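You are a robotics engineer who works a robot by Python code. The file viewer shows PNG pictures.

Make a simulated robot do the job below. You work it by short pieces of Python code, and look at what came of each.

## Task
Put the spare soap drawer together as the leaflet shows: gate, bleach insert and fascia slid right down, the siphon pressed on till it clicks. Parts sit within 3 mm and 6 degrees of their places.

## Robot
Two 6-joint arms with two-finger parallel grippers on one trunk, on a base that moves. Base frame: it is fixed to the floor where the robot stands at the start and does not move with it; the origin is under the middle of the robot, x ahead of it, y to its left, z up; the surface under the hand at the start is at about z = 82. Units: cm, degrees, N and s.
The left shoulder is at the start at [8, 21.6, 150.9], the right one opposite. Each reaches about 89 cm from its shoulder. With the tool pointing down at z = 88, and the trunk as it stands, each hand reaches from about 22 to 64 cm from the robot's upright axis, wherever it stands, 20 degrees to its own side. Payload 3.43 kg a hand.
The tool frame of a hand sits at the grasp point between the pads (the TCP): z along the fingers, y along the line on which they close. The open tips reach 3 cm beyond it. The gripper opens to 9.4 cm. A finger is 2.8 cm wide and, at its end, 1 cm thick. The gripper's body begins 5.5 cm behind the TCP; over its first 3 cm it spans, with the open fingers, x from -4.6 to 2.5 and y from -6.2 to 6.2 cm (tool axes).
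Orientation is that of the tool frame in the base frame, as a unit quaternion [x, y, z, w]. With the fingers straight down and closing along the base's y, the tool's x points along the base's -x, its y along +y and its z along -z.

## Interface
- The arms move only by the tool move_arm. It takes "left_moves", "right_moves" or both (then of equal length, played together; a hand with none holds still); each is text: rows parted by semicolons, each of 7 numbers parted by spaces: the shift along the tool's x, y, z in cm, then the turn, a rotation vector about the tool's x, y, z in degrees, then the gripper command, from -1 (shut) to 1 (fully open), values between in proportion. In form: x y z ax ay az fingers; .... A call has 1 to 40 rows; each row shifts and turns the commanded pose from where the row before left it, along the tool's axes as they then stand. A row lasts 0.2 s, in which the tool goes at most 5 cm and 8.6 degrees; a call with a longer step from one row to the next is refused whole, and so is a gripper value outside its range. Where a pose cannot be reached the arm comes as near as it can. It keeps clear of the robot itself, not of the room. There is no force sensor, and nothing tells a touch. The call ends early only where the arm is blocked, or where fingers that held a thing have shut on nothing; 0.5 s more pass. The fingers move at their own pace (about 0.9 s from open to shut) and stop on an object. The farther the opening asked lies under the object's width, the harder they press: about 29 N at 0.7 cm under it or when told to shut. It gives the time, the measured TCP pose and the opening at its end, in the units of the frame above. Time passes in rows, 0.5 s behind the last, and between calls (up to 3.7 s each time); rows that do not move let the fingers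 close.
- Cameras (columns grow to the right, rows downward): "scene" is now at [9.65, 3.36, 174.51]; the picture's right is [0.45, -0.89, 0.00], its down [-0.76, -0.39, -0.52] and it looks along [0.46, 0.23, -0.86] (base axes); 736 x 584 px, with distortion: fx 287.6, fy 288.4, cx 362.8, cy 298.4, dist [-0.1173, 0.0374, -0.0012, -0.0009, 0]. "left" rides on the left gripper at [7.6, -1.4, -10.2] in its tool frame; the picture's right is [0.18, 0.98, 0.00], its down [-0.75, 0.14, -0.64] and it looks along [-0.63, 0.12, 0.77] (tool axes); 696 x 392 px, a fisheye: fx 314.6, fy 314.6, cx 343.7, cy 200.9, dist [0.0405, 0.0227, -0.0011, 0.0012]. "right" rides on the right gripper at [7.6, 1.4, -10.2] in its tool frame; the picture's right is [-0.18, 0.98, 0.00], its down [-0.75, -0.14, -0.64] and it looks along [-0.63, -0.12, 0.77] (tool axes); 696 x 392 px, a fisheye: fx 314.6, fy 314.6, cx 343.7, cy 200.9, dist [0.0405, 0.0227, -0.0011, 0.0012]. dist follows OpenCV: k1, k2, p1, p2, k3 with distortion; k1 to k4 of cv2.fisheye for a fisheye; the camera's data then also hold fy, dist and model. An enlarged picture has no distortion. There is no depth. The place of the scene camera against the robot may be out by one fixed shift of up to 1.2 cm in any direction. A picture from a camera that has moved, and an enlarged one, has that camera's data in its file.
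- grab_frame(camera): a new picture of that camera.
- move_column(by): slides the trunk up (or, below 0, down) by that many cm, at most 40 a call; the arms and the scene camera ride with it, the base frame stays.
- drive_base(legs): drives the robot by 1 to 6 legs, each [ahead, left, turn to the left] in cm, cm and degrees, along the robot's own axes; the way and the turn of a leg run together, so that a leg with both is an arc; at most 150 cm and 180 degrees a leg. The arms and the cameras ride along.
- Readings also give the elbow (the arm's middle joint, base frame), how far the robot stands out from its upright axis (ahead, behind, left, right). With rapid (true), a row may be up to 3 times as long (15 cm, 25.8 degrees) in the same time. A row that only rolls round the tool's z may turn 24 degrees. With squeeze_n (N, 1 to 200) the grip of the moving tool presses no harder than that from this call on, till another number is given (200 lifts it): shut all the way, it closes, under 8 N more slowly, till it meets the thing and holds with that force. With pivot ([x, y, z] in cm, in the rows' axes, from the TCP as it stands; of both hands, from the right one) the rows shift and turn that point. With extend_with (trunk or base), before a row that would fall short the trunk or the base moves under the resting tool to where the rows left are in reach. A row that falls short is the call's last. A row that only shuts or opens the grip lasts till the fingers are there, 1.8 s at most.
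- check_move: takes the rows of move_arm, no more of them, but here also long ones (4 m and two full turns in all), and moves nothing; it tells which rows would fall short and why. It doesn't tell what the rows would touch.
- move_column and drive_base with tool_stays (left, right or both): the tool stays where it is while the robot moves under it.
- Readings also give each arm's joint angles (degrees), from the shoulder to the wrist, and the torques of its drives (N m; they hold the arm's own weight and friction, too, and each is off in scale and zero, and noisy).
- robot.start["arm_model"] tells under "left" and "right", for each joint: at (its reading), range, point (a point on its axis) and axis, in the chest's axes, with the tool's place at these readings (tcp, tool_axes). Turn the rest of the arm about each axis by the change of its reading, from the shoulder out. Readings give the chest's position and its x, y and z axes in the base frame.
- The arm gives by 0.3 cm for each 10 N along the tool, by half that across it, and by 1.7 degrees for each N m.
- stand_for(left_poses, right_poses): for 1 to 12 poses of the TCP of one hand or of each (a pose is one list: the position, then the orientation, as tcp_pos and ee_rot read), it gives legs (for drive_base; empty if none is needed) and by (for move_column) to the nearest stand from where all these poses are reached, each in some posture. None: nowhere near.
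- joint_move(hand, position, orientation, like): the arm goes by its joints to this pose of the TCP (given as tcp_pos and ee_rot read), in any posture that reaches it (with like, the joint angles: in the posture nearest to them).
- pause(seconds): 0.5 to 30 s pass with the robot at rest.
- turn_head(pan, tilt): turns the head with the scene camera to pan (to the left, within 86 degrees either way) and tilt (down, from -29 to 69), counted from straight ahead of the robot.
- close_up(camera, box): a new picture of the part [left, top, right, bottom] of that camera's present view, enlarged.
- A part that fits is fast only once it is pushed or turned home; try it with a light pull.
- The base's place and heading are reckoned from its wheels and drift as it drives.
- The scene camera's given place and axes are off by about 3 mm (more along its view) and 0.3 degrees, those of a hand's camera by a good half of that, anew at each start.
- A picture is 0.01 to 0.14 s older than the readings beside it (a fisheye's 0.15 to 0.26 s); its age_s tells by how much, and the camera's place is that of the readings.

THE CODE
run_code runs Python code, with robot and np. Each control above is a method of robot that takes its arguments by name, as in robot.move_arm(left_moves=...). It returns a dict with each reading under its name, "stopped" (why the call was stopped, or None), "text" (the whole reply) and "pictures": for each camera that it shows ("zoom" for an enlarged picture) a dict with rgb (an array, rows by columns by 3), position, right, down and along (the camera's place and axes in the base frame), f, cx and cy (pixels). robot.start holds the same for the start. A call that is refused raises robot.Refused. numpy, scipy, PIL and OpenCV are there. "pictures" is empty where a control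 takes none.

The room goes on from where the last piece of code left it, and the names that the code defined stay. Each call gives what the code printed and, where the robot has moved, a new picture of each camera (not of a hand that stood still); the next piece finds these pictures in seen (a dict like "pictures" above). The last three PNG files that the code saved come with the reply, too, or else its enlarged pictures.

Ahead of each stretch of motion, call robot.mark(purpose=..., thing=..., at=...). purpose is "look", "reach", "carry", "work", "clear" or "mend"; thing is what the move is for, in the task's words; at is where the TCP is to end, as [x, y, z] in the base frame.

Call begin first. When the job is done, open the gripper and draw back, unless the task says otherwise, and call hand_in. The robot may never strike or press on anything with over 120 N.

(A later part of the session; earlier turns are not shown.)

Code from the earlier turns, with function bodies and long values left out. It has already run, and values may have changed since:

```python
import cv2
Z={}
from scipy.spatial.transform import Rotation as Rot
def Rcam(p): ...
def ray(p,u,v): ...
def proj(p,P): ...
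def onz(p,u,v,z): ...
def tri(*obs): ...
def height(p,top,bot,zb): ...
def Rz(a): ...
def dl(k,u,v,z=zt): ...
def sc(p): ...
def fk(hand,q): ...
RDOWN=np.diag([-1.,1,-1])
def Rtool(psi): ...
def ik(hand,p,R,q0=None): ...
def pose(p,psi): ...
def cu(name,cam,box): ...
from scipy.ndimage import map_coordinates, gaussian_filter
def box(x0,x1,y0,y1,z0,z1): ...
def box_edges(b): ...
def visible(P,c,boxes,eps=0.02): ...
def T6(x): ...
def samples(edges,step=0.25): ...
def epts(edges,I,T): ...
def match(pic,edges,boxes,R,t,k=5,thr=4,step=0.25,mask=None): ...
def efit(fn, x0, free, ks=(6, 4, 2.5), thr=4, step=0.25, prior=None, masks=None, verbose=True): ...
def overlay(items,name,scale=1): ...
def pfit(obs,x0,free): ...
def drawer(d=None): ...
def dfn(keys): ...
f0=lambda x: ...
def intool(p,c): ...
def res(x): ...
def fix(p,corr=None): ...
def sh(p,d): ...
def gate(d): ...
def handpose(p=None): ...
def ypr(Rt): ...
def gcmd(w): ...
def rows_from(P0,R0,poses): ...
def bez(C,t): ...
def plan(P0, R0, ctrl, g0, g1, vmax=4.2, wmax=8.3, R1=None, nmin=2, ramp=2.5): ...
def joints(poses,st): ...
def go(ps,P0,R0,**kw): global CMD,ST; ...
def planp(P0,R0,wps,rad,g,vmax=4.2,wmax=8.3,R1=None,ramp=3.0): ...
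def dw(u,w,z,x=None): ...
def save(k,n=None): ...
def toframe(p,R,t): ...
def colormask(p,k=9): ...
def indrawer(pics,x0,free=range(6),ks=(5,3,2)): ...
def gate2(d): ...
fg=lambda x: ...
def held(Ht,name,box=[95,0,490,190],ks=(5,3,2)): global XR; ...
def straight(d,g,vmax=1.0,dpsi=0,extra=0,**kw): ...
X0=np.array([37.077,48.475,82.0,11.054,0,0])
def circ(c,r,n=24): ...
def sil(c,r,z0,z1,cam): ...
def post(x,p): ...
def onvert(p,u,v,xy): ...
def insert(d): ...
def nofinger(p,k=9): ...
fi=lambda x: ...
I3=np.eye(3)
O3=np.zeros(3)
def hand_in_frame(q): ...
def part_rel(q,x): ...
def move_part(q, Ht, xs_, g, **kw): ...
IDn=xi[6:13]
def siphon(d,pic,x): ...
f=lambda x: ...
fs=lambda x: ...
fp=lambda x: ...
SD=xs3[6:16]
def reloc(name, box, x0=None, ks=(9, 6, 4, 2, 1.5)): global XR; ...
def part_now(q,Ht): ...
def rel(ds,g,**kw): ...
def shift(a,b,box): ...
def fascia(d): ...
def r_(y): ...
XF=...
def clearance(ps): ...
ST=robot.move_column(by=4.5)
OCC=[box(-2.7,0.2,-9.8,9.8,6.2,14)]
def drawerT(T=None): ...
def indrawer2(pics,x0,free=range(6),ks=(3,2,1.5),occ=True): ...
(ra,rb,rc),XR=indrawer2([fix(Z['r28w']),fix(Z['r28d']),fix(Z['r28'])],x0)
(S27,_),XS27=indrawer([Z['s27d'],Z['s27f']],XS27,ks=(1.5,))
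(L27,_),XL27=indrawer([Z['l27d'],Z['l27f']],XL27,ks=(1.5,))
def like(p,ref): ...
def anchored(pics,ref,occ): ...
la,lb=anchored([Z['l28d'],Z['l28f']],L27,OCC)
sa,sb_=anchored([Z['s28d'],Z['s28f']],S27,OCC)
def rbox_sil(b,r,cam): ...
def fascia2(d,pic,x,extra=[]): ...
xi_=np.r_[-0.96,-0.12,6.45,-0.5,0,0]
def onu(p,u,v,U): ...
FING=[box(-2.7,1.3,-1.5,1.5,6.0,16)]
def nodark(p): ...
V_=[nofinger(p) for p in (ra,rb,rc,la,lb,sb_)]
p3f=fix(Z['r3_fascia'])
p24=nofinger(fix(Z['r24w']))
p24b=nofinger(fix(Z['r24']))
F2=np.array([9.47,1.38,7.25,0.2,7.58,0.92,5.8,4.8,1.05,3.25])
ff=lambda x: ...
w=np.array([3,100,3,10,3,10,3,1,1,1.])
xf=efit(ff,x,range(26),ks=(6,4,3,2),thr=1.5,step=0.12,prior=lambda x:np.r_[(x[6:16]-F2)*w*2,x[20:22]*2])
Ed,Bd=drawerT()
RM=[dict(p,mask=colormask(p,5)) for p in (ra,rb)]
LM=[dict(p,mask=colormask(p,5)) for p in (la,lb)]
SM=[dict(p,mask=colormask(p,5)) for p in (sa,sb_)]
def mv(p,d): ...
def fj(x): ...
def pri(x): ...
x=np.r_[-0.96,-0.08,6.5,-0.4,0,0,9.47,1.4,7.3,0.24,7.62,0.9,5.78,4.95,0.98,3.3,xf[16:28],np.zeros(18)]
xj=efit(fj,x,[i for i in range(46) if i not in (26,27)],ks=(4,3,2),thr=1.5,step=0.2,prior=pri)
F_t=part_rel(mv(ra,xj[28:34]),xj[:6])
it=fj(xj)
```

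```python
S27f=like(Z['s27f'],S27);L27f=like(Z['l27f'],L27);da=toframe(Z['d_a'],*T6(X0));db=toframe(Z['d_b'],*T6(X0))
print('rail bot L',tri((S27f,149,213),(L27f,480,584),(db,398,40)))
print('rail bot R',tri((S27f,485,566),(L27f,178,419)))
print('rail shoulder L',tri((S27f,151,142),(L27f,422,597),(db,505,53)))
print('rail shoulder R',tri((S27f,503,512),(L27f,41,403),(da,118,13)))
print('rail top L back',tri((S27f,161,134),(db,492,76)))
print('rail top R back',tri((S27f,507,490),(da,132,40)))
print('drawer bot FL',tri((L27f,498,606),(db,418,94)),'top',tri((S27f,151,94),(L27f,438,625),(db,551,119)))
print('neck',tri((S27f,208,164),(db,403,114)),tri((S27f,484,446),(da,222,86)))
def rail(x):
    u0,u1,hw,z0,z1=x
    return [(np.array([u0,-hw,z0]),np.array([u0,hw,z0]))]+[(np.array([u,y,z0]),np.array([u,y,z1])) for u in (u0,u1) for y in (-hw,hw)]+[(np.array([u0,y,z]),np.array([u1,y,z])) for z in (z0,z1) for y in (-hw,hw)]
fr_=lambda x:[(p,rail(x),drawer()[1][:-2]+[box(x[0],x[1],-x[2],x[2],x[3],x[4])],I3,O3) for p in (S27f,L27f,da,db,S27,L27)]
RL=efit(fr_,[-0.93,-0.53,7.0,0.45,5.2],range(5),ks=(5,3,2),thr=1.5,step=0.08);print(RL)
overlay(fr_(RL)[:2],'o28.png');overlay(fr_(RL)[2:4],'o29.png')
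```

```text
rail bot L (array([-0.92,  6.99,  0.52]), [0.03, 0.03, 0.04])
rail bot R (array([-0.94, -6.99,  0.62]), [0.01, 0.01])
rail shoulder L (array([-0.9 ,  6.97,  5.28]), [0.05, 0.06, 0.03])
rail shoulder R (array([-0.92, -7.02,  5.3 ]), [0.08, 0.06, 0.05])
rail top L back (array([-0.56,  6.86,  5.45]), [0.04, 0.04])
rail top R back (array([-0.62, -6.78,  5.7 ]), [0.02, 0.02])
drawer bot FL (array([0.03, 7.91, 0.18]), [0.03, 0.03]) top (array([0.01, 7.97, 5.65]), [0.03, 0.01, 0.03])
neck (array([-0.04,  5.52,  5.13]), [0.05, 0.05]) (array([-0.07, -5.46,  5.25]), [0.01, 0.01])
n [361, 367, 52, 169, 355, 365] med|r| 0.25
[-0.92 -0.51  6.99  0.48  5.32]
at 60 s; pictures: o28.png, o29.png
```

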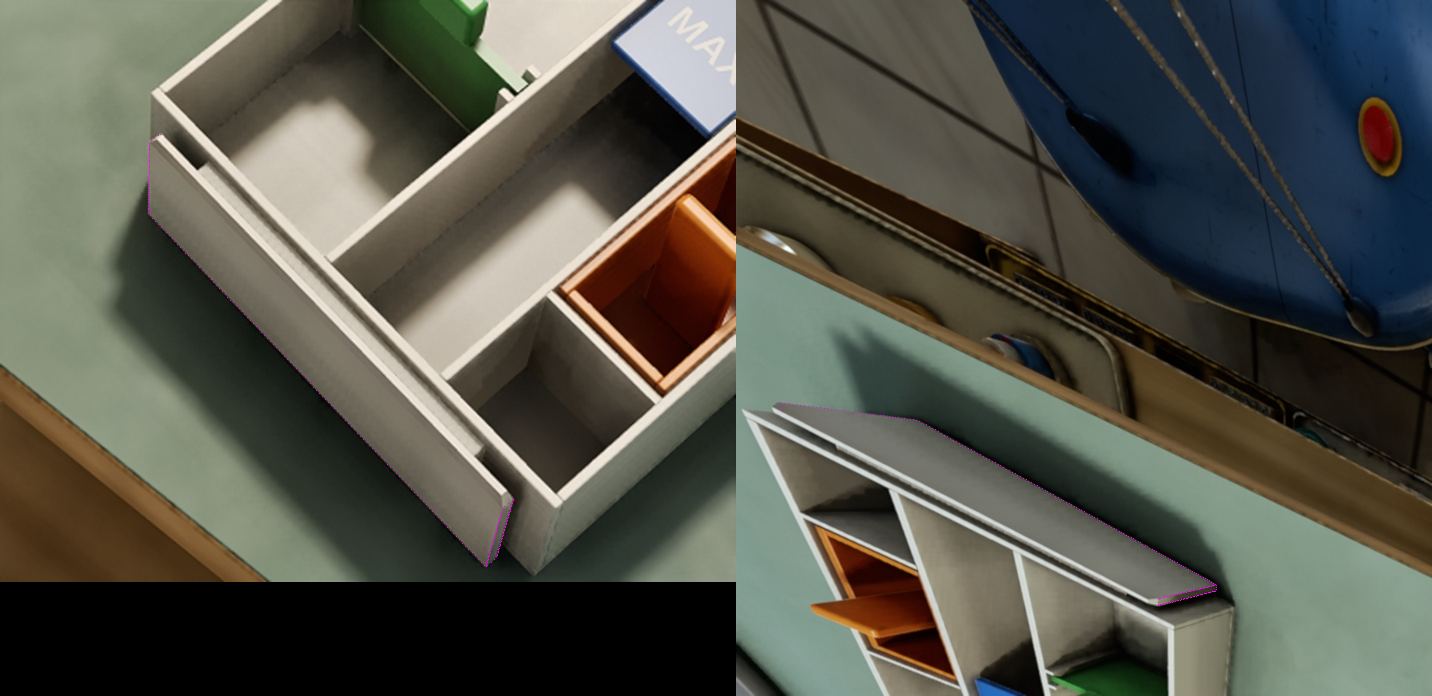

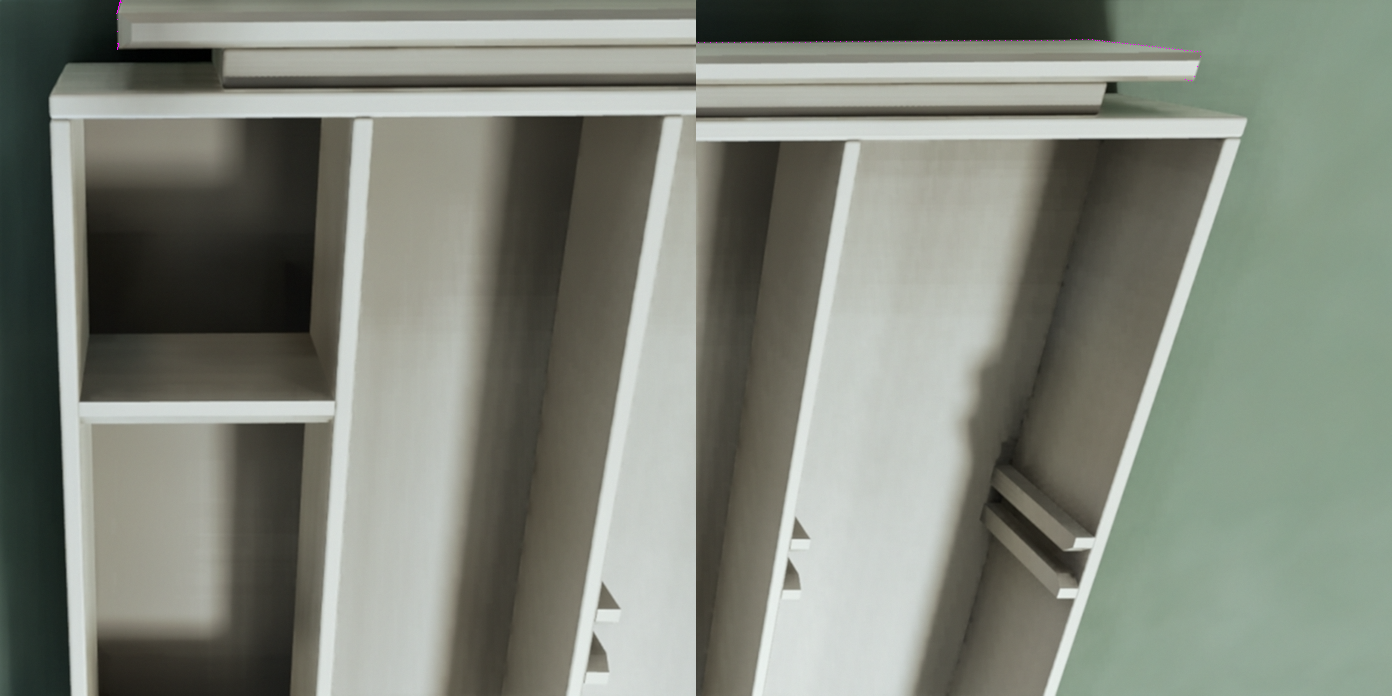

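```python
def drawerT(T=None):
    E,B=drawer();return E+rail(RL),B[:-2]+[box(RL[0],RL[1],-RL[2],RL[2],RL[3],RL[4])]
Ed,Bd=drawerT()
la,lb=anchored([Z['l28d'],Z['l28f']],L27,OCC);sa,sb_=anchored([Z['s28d'],Z['s28f']],S27,OCC)
V_[3]=like(V_[3],la);V_[4]=like(V_[4],la);V_[5]=like(V_[5],sa);LM=[like(p,la) for p in LM];SM=[like(p,sa) for p in SM]
pri0=pri
pri2=lambda x:np.r_[pri0(x),np.tile((x[12]-5.8)*10,20),np.tile((x[9]-0.24)*10,10),np.tile(x[34:46]*np.tile([3,3,3,3,3,3],2),10)]
x=np.r_[-0.96,-0.02,6.5,-0.3,0,0,9.5,1.4,7.3,0.24,7.62,0.9,5.78,4.85,0.98,3.3,xf[16:28],np.zeros(18)]
xj=efit(fj,x,[i for i in range(46) if i not in (26,27)],ks=(6,4,3,2),thr=1.5,step=0.2,prior=pri2);print(xj[:6],xj[6:16],xj[16:28],xj[28:].reshape(3,6),sep='\n')
F_t=part_rel(mv(ra,xj[28:34]),xj[:6]);print(F_t[0],Rot.from_matrix(Rz(90)@RDOWN@F_t[1]).as_euler('xyz',degrees=True))
it=fj(xj);overlay([it[1],it[10],it[4],it[12]],'o26.png');overlay([it[6],it[5],it[14]],'o27.png')
```

```text
n [1057, 426] med|r| 0.26
 shift [-0.05 -0.1  -0.02  0.    0.    0.  ]
n [744, 85] med|r| 0.13
 shift [ 0.04  0.   -0.07  0.    0.    0.  ]
n [231, 235, 156, 245, 243, 151, 381, 499, 391, 791, 944, 829, 323, 533, 30] med|r| 0.24
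[-0.93 -0.02  6.62 -0.18 -0.01 -0.5 ]
[9.5  1.44 7.33 0.25 7.63 0.88 5.8  5.01 0.95 3.33]
[ 56.52   8.38  82.08 206.81   0.54   0.51  56.57   8.74  82.35 206.6    0.     0.  ]
[[ 0.03  0.01 -0.03  0.02  0.09 -0.01]
 [ 0.   -0.01 -0.01  0.   -0.02  0.01]
 [-0.06 -0.01  0.09 -0.08 -0.12 -0.03]]
[-0.14 -0.75  9.05] [ 0.3  -0.52  0.34]
at 60 s; pictures: o26.png, o27.png
```

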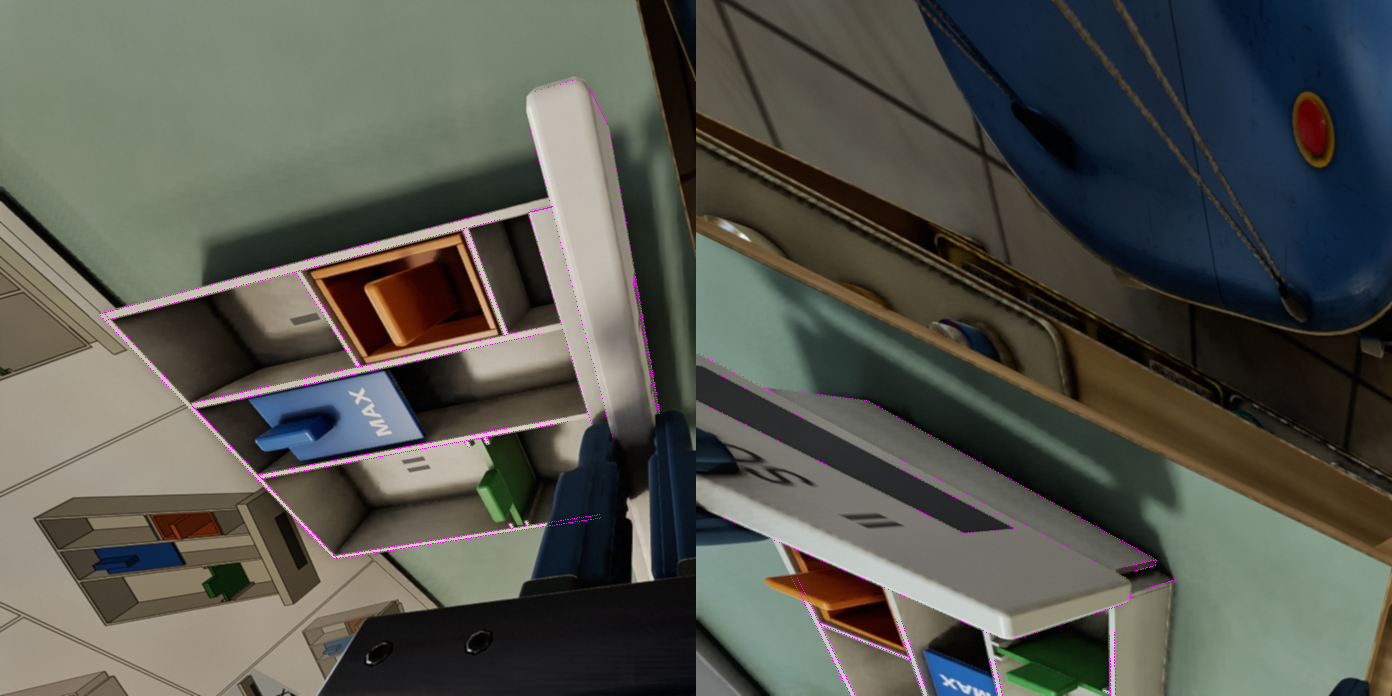

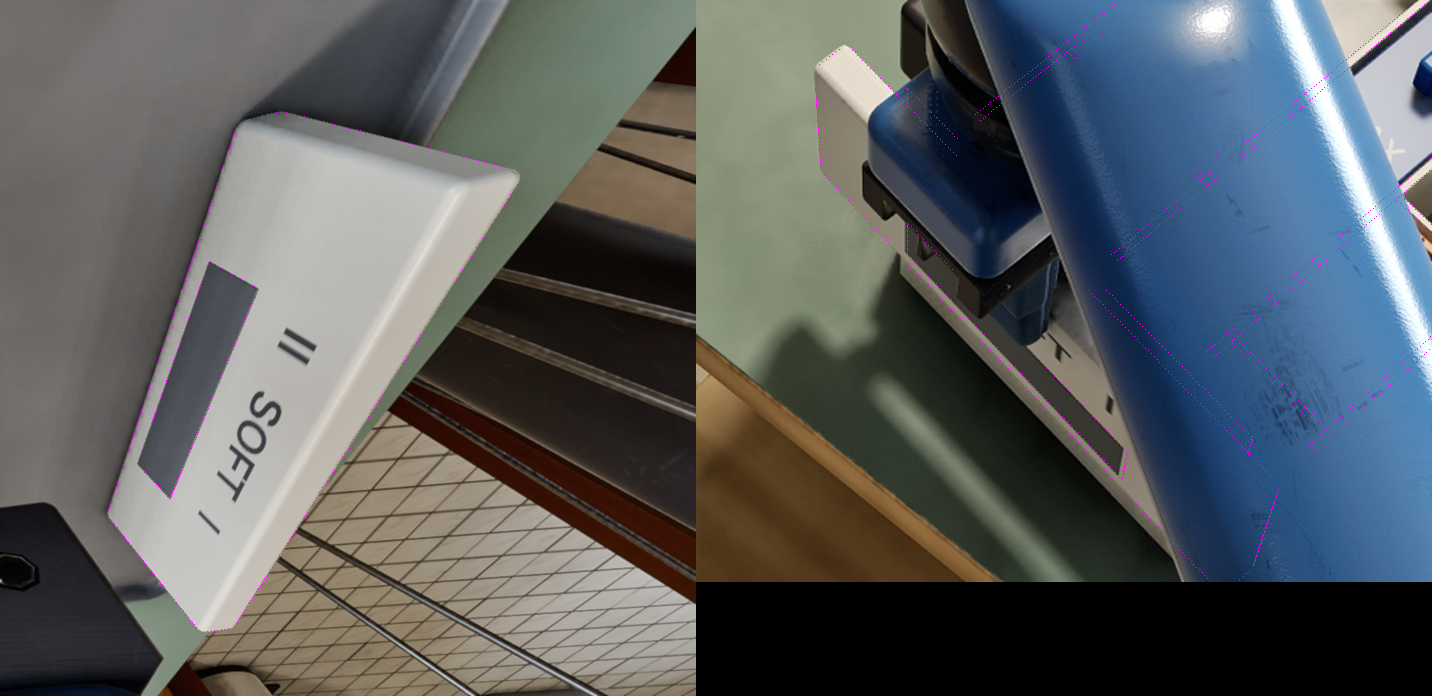

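```python
F2=xj[6:16];q=mv(ra,xj[28:34]);F_t=part_rel(q,np.array([-0.94,-0.02,6.58,-0.22,0,-0.3]))
move_part(q,F_t,[[-0.99,0,z,0,0,-0.05] for z in (6.35,6.0,5.6,5.2,4.85)],-1)
XD=np.array([37.05,48.25,81.74,11.05,0,0])
def fstate(n,z):
    global XR
    occ=[box(-2.7,0.2,-9.8,9.8,z-0.4,z+7.6)]
    p=fix(cu('r%dd'%n,'right',[35,0,380,240]));pm=dict(p,mask=colormask(p,5));f=lambda x:[(pm,Ed,Bd+occ,*T6(x))];best=None
    for d in ([0,0],[.2,0],[-.2,0],[0,.2],[0,-.2]):
        x=efit(f,XD+np.r_[d,0,0,0,0],range(4),ks=(5,3),step=0.3,verbose=False);x=efit(f,x,range(6),ks=(2,1.5),step=0.2,verbose=False)
        m=match(*f(x)[0],k=1.0,step=0.2);c=0 if m is None else len(m[0])
        if best is None or c>best[0]: best=(c,x)
    XR=best[1];print(' drawer',best);q=toframe(p,*T6(XR));x1=part_now(q,F_t)
    l1,l2=anchored([cu('l%dd'%n,'left',[0,0,130,220]),cu('l%df'%n,'left',[20,10,150,120])],la,occ)
    overlay([(q,Ed,Bd+occ,I3,O3),fascia2(F2,q,x1,FING),(l2,Ed,Bd+occ,I3,O3),fascia2(F2,l2,x1,FING)],'o%d.png'%n)
    return q,x1
q,x1=fstate(30,4.85)
```

```text
t 61.7 stopped None | cmd [35.5  47.65 95.67] [100.74   0.27   0.31] | cam [35.45 47.89 95.73] [101.08   0.42   0.13] | read [35.54, 47.75, 95.69] w 1.37 chest [8.26, 14.35, 147.86] tq [-0.57, 17.59, -0.88, 7.23, 0.03, 0.1, -0.09]
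 drawer (901, array([37.16, 48.14, 81.69, 11.05, -0.17, -0.04]))
 part [-1.05  0.19  4.95  0.33  0.36  0.14] tcp [-1.72  0.04 14.05]
n [1087, 519] med|r| 0.27
 shift [ 0.01  0.04 -0.02  0.    0.    0.  ]
at 62 s; pictures: scene, right, o30.png
```

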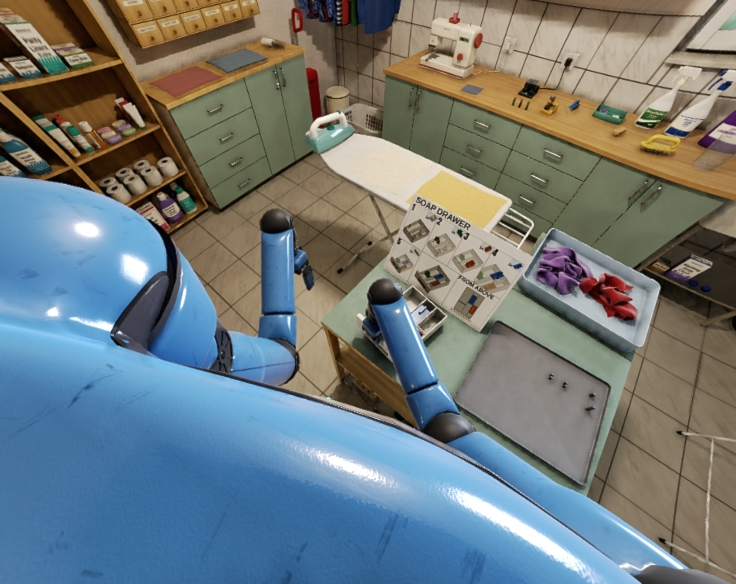

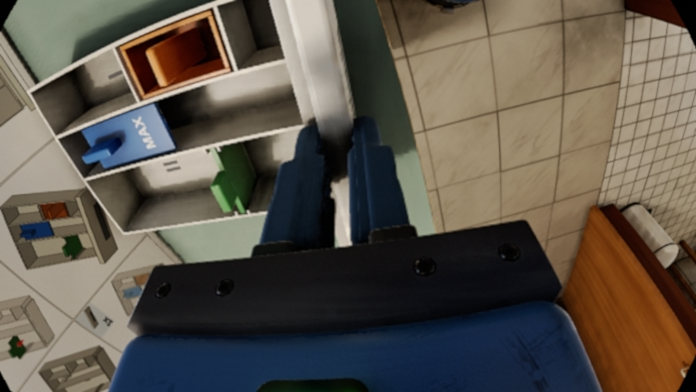

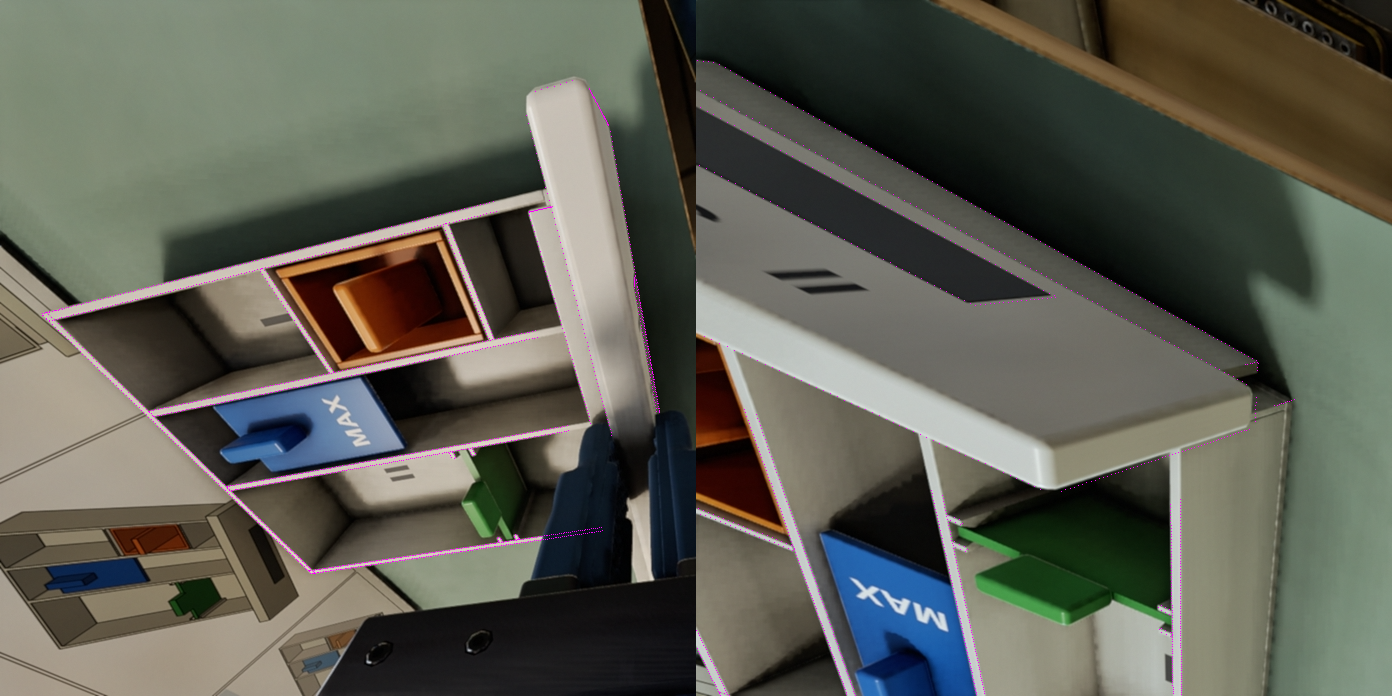

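```python
x_=x1.copy();L=[]
for f,dz in zip((0.5,1,1,1,1,1,1,1),(0.35,1.0,1.8,2.6,3.4,4.1,4.6,4.95)):
    L.append(x1+np.r_[0.03*f,-0.07*f,-dz,-0.1*f,-0.1*f,0])
move_part(q,F_t,L,-1)
q,x1=fstate(31,0.3)
```

```text
t 63.7 stopped None | cmd [35.39 47.91 90.84] [100.97   0.46   0.06] | cam [35.59 47.8  91.26] [100.88   0.31   0.05] | read [35.62, 47.71, 91.52] w 1.37 chest [8.12, 14.06, 147.96] tq [-1.36, 12.87, -0.7, 3.52, 0.05, 0.83, -0.18]
 drawer (842, array([37.24, 48.11, 81.8 , 10.95, -0.11, -0.11]))
 part [-0.98  0.14  0.36  0.23  0.37  0.11] tcp [-1.66 -0.01  9.46]
n [614, 226] med|r| 0.26
 shift [ 0.08 -0.14 -0.07  0.    0.    0.  ]
at 64 s; pictures: scene, right, o31.png
```

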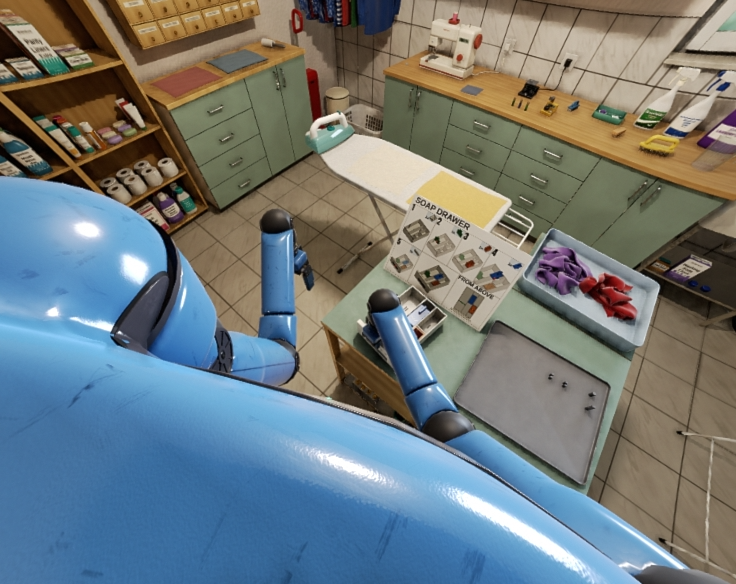

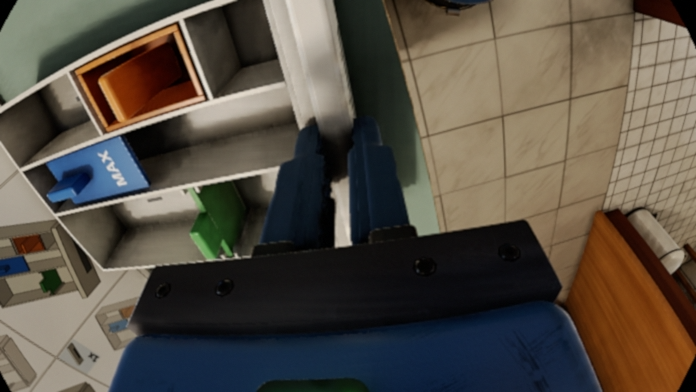

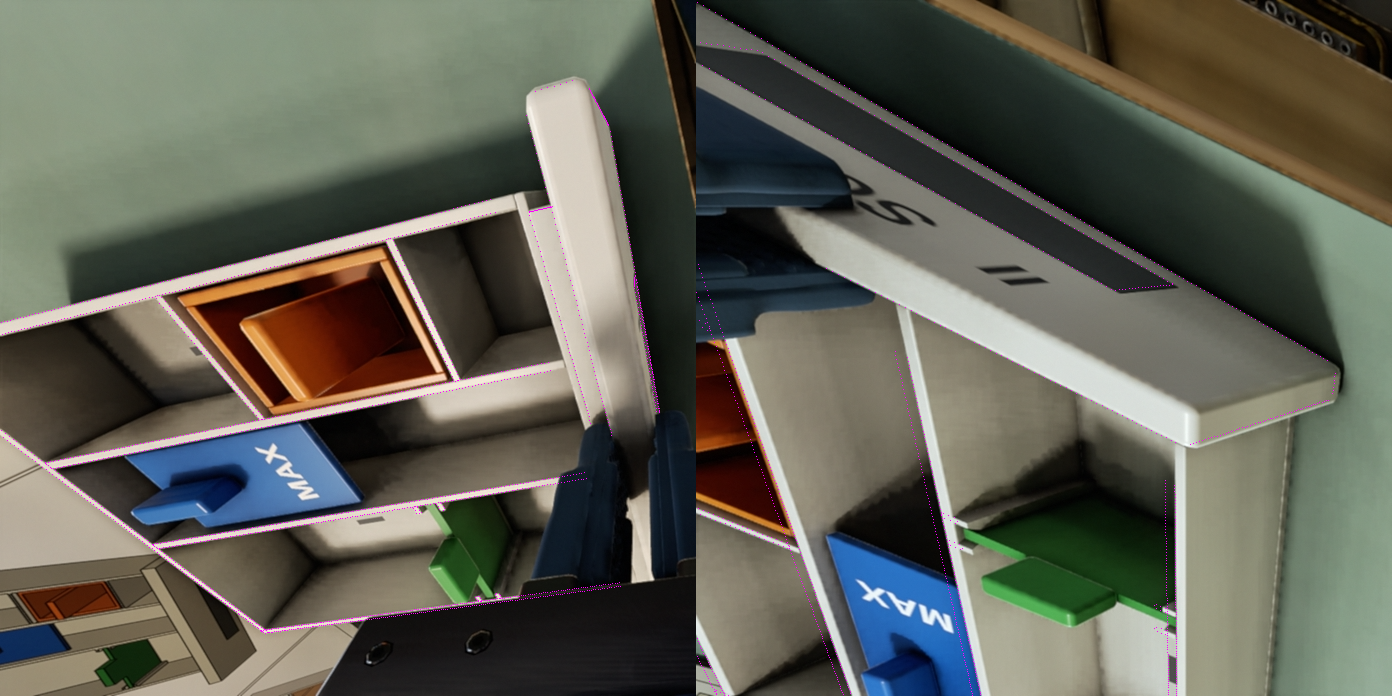

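```python
P0,R0=CMD;y=ypr(R0)[0]
robot.mark(purpose='clear',thing='fascia',at=[41.0,33.0,100.0])
g=gcmd(4.0)
ps=[(P0,R0,g)]+planp(P0,R0,[[P0[0],P0[1],99.5,y],[41,33,100,y]],[(4.5,6)],lambda f:g+(1-g)*float(np.clip((f-0.2)*2,0,1)))
print(joints(ps,ST)[:,[0,1,2,8]].round(1))
go(ps,P0,R0)
cu('sF','scene',[348,278,455,378]);cu('lF','left',[0,0,160,225]);cu('rF','right',[120,60,420,260])
```

```text
[[  35.4   47.9   90.8  -89. ]
 [  35.4   47.9   92.1  -91.4]
 [  35.4   47.9   94.6  -96.1]
 [  35.8   46.8   98.1 -103. ]
 [  37.    43.6   99.6 -107.6]
 [  38.3   40.1   99.8 -109.7]
 [  39.7   36.5   99.9 -111.2]
 [  40.6   34.2  100.  -111.9]
 [  41.    33.   100.  -112.2]]
t 66.6 stopped None | cmd [ 41.  33. 100.] [100.97   0.     0.  ] | cam [41.13 32.92 99.9 ] [100.91   0.04  -0.14] | read [41.08, 32.97, 100.04] w 9.36 chest [8.17, 14.23, 147.84] tq [-1.03, 10.21, -0.33, 6.23, -0.05, -0.01, -0.21]
at 67 s; pictures: scene, right, 283_zoom.png, 284_zoom.png, 285_zoom.png
```

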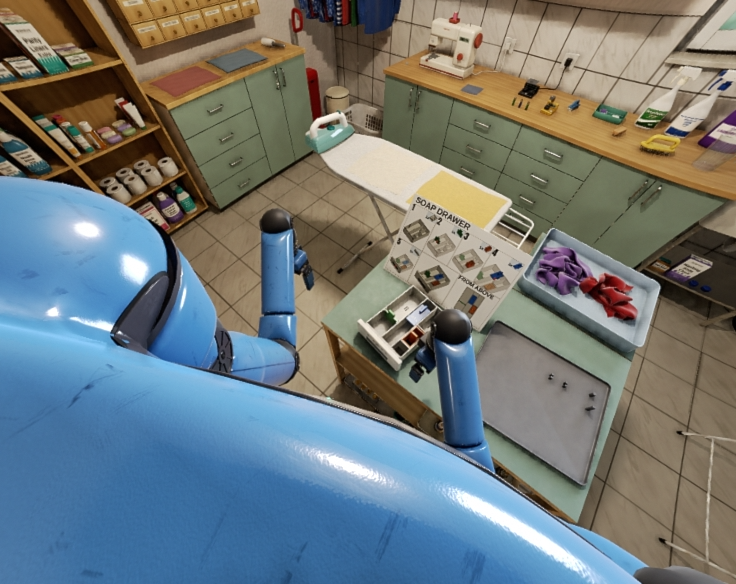

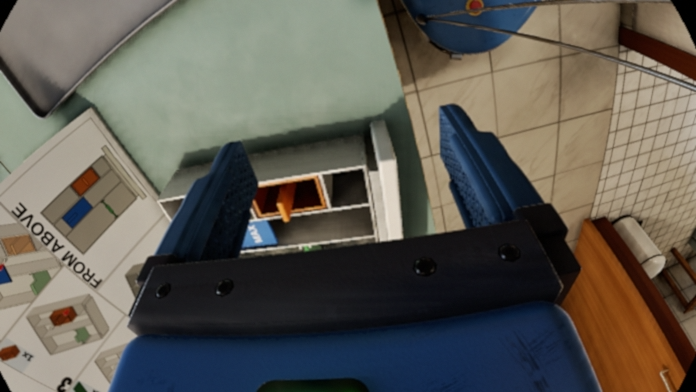

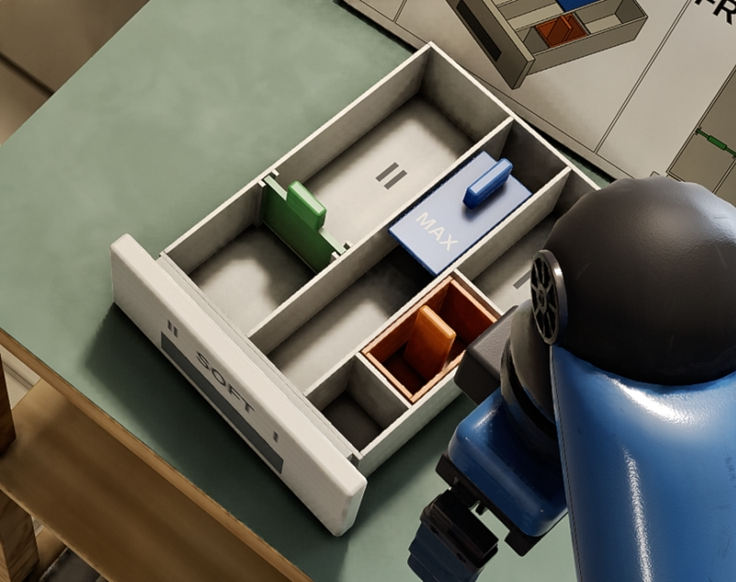

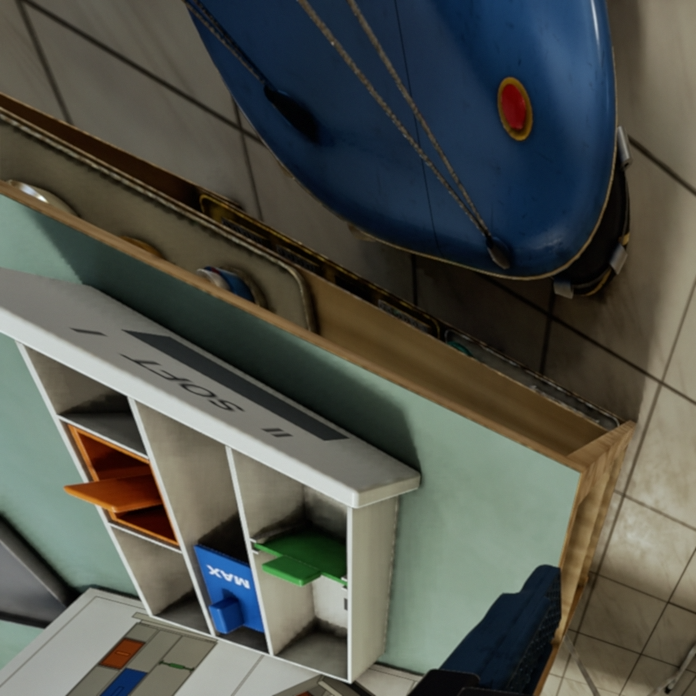

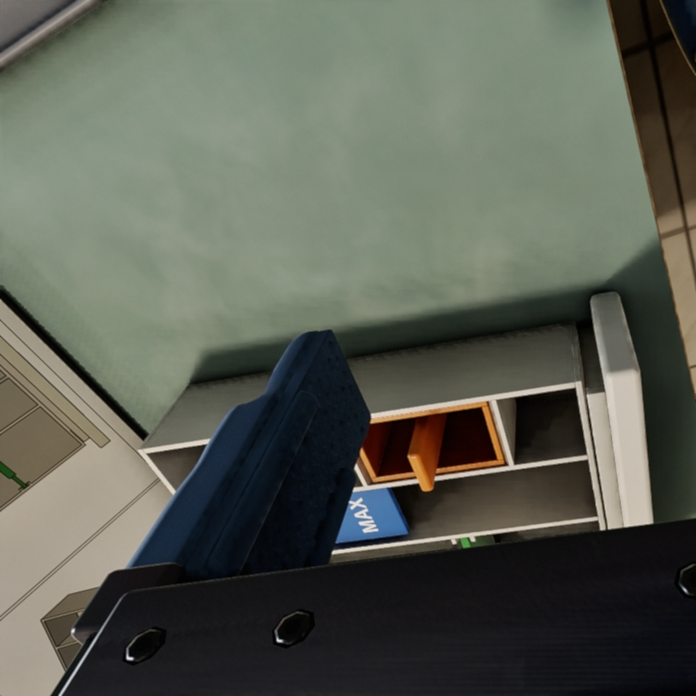

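```python
cu('rFf','right',[335,110,425,235]);cu('rFl','right',[25,130,150,265])
occ=[box(-2.5,-0.05,-9.6,9.6,0,7.7)];E0,B0=drawer()
def loc(p,obs,x0):
    x=pfit([(p,a,b) for a,b in obs],x0,range(4));pm=dict(p,mask=colormask(p,5))
    x=efit(lambda x:[(pm,E0,B0+occ,*T6(x))],x,range(6),ks=(2,1.5),step=0.15);print('drawer',x);return toframe(p,*T6(x))
s_=loc(Z['sF'],[((0,7.97,5.7),(160,254)),((21.93,7.97,5.7),(431,40)),((0,-7.97,5.7),(361,459)),((21.66,1.05,5.7),(510,119))],XS27)
l_=loc(Z['lF'],[((21.93,7.97,5.7),(352,683)),((21.66,1.05,5.7),(270,654)),((21.66,-3.44,5.7),(215,635)),((4.0,-7.69,5.7),(58,415)),((7.31,1.19,5.7),(251,540))],XL27)
r_=loc(fix(Z['rF']),[((21.93,-7.97,5.7),(137,449)),((0,-7.97,5.7),(582,380)),((4.0,-3.58,5.7),(513,464)),((4.0,-7.69,5.7),(495,399))],XD)
rf=like(Z['rFf'],r_);VV=[s_,l_,r_,rf]
f=lambda x:[fascia2(F2,p,x) for p in VV];x=efit(f,[-0.99,0.03,0.33,0,0,0],range(6),ks=(3,2),thr=1.5,step=0.15);print('fascia',x);its=f(x)
def occl(it,x):
    return (it[0],it[1],it[2]+[b-np.array(x[:3]) for b in B0],it[3],it[4])
f=lambda x:[occl((p,*insert(IDn),*T6(x)),x) for p in VV[:3]];print('insert',efit(f,[7.96,-5.63,0.83,0,0,0],range(6),ks=(3,2),step=0.1))
f=lambda x:[occl(siphon(SD,p,x),x) for p in VV[:3]];print('siphon',efit(f,[16.93,-1.2,1.35,0,0,0],range(6),ks=(3,2),step=0.1))
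f=lambda x:[occl((p,*gate([3.18,0.2,5.0,1.22,0.34,6.95]),*T6(x)),x) for p in VV[:2]];print('gate',efit(f,[7.97,4.44,0.58,0,0,0],range(4),ks=(3,2),step=0.1))
overlay([its[3],(rf,E0,B0+occ,I3,O3)],'oF.png');save('rFl')
```

```text
pt res [ 0.4  0.3 -1.   1.5 -0.8  0.1  1.4 -1.8]
n [1286] med|r| 0.02
drawer [37.64 49.49 82.68 10.58 -0.01 -0.  ]
pt res [-1.1  0.1  1.8  1.2 -1.3  0.7  0.7 -0.  -0.3 -1.5]
n [1191] med|r| 0.34
drawer [37.36 48.37 81.81 10.45 -0.09  0.15]
pt res [-0.1 -0.2 -0.9  0.1  0.9  0.6  0.3 -0.5]
n [729] med|r| 0.25
drawer [37.59 48.11 81.65 10.72 -0.15 -0.21]
n [619, 457, 248, 209] med|r| 0.25
fascia [-0.95  0.04  0.38  0.01  0.03 -1.  ]
n [531, 389, 494] med|r| 0.43
insert [ 7.97 -5.62  0.8  -0.18 -0.3  -0.08]
n [438, 269, 113] med|r| 0.4
siphon [16.97 -1.17  1.43  0.11  0.61 -0.59]
n [266, 181] med|r| 0.27
gate [ 7.98  4.49  0.52 -0.16  0.    0.  ]
at 67 s; pictures: oF.png, rFl.png
```

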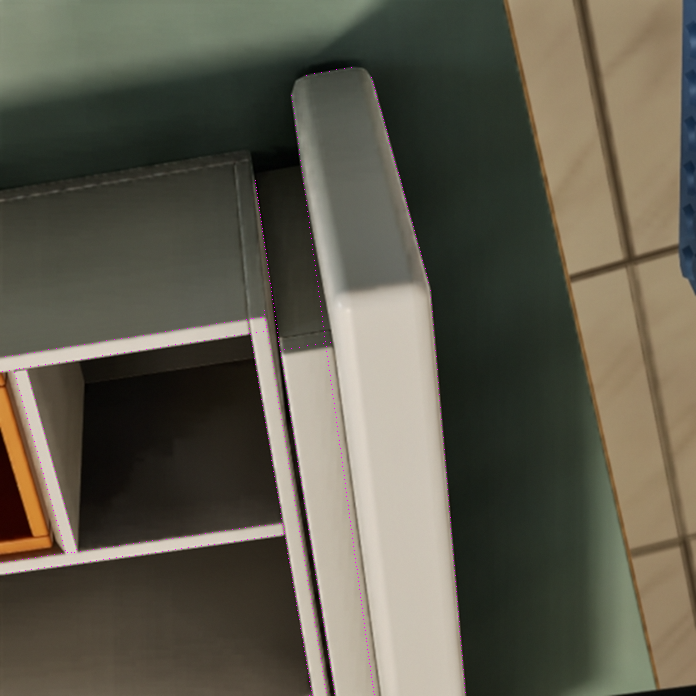

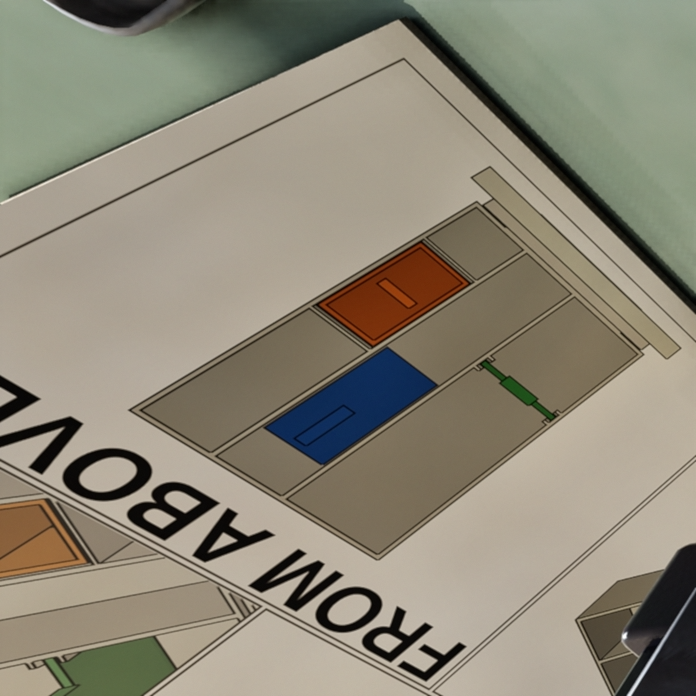

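Request:
hand_in()

```text
Handed in.
```

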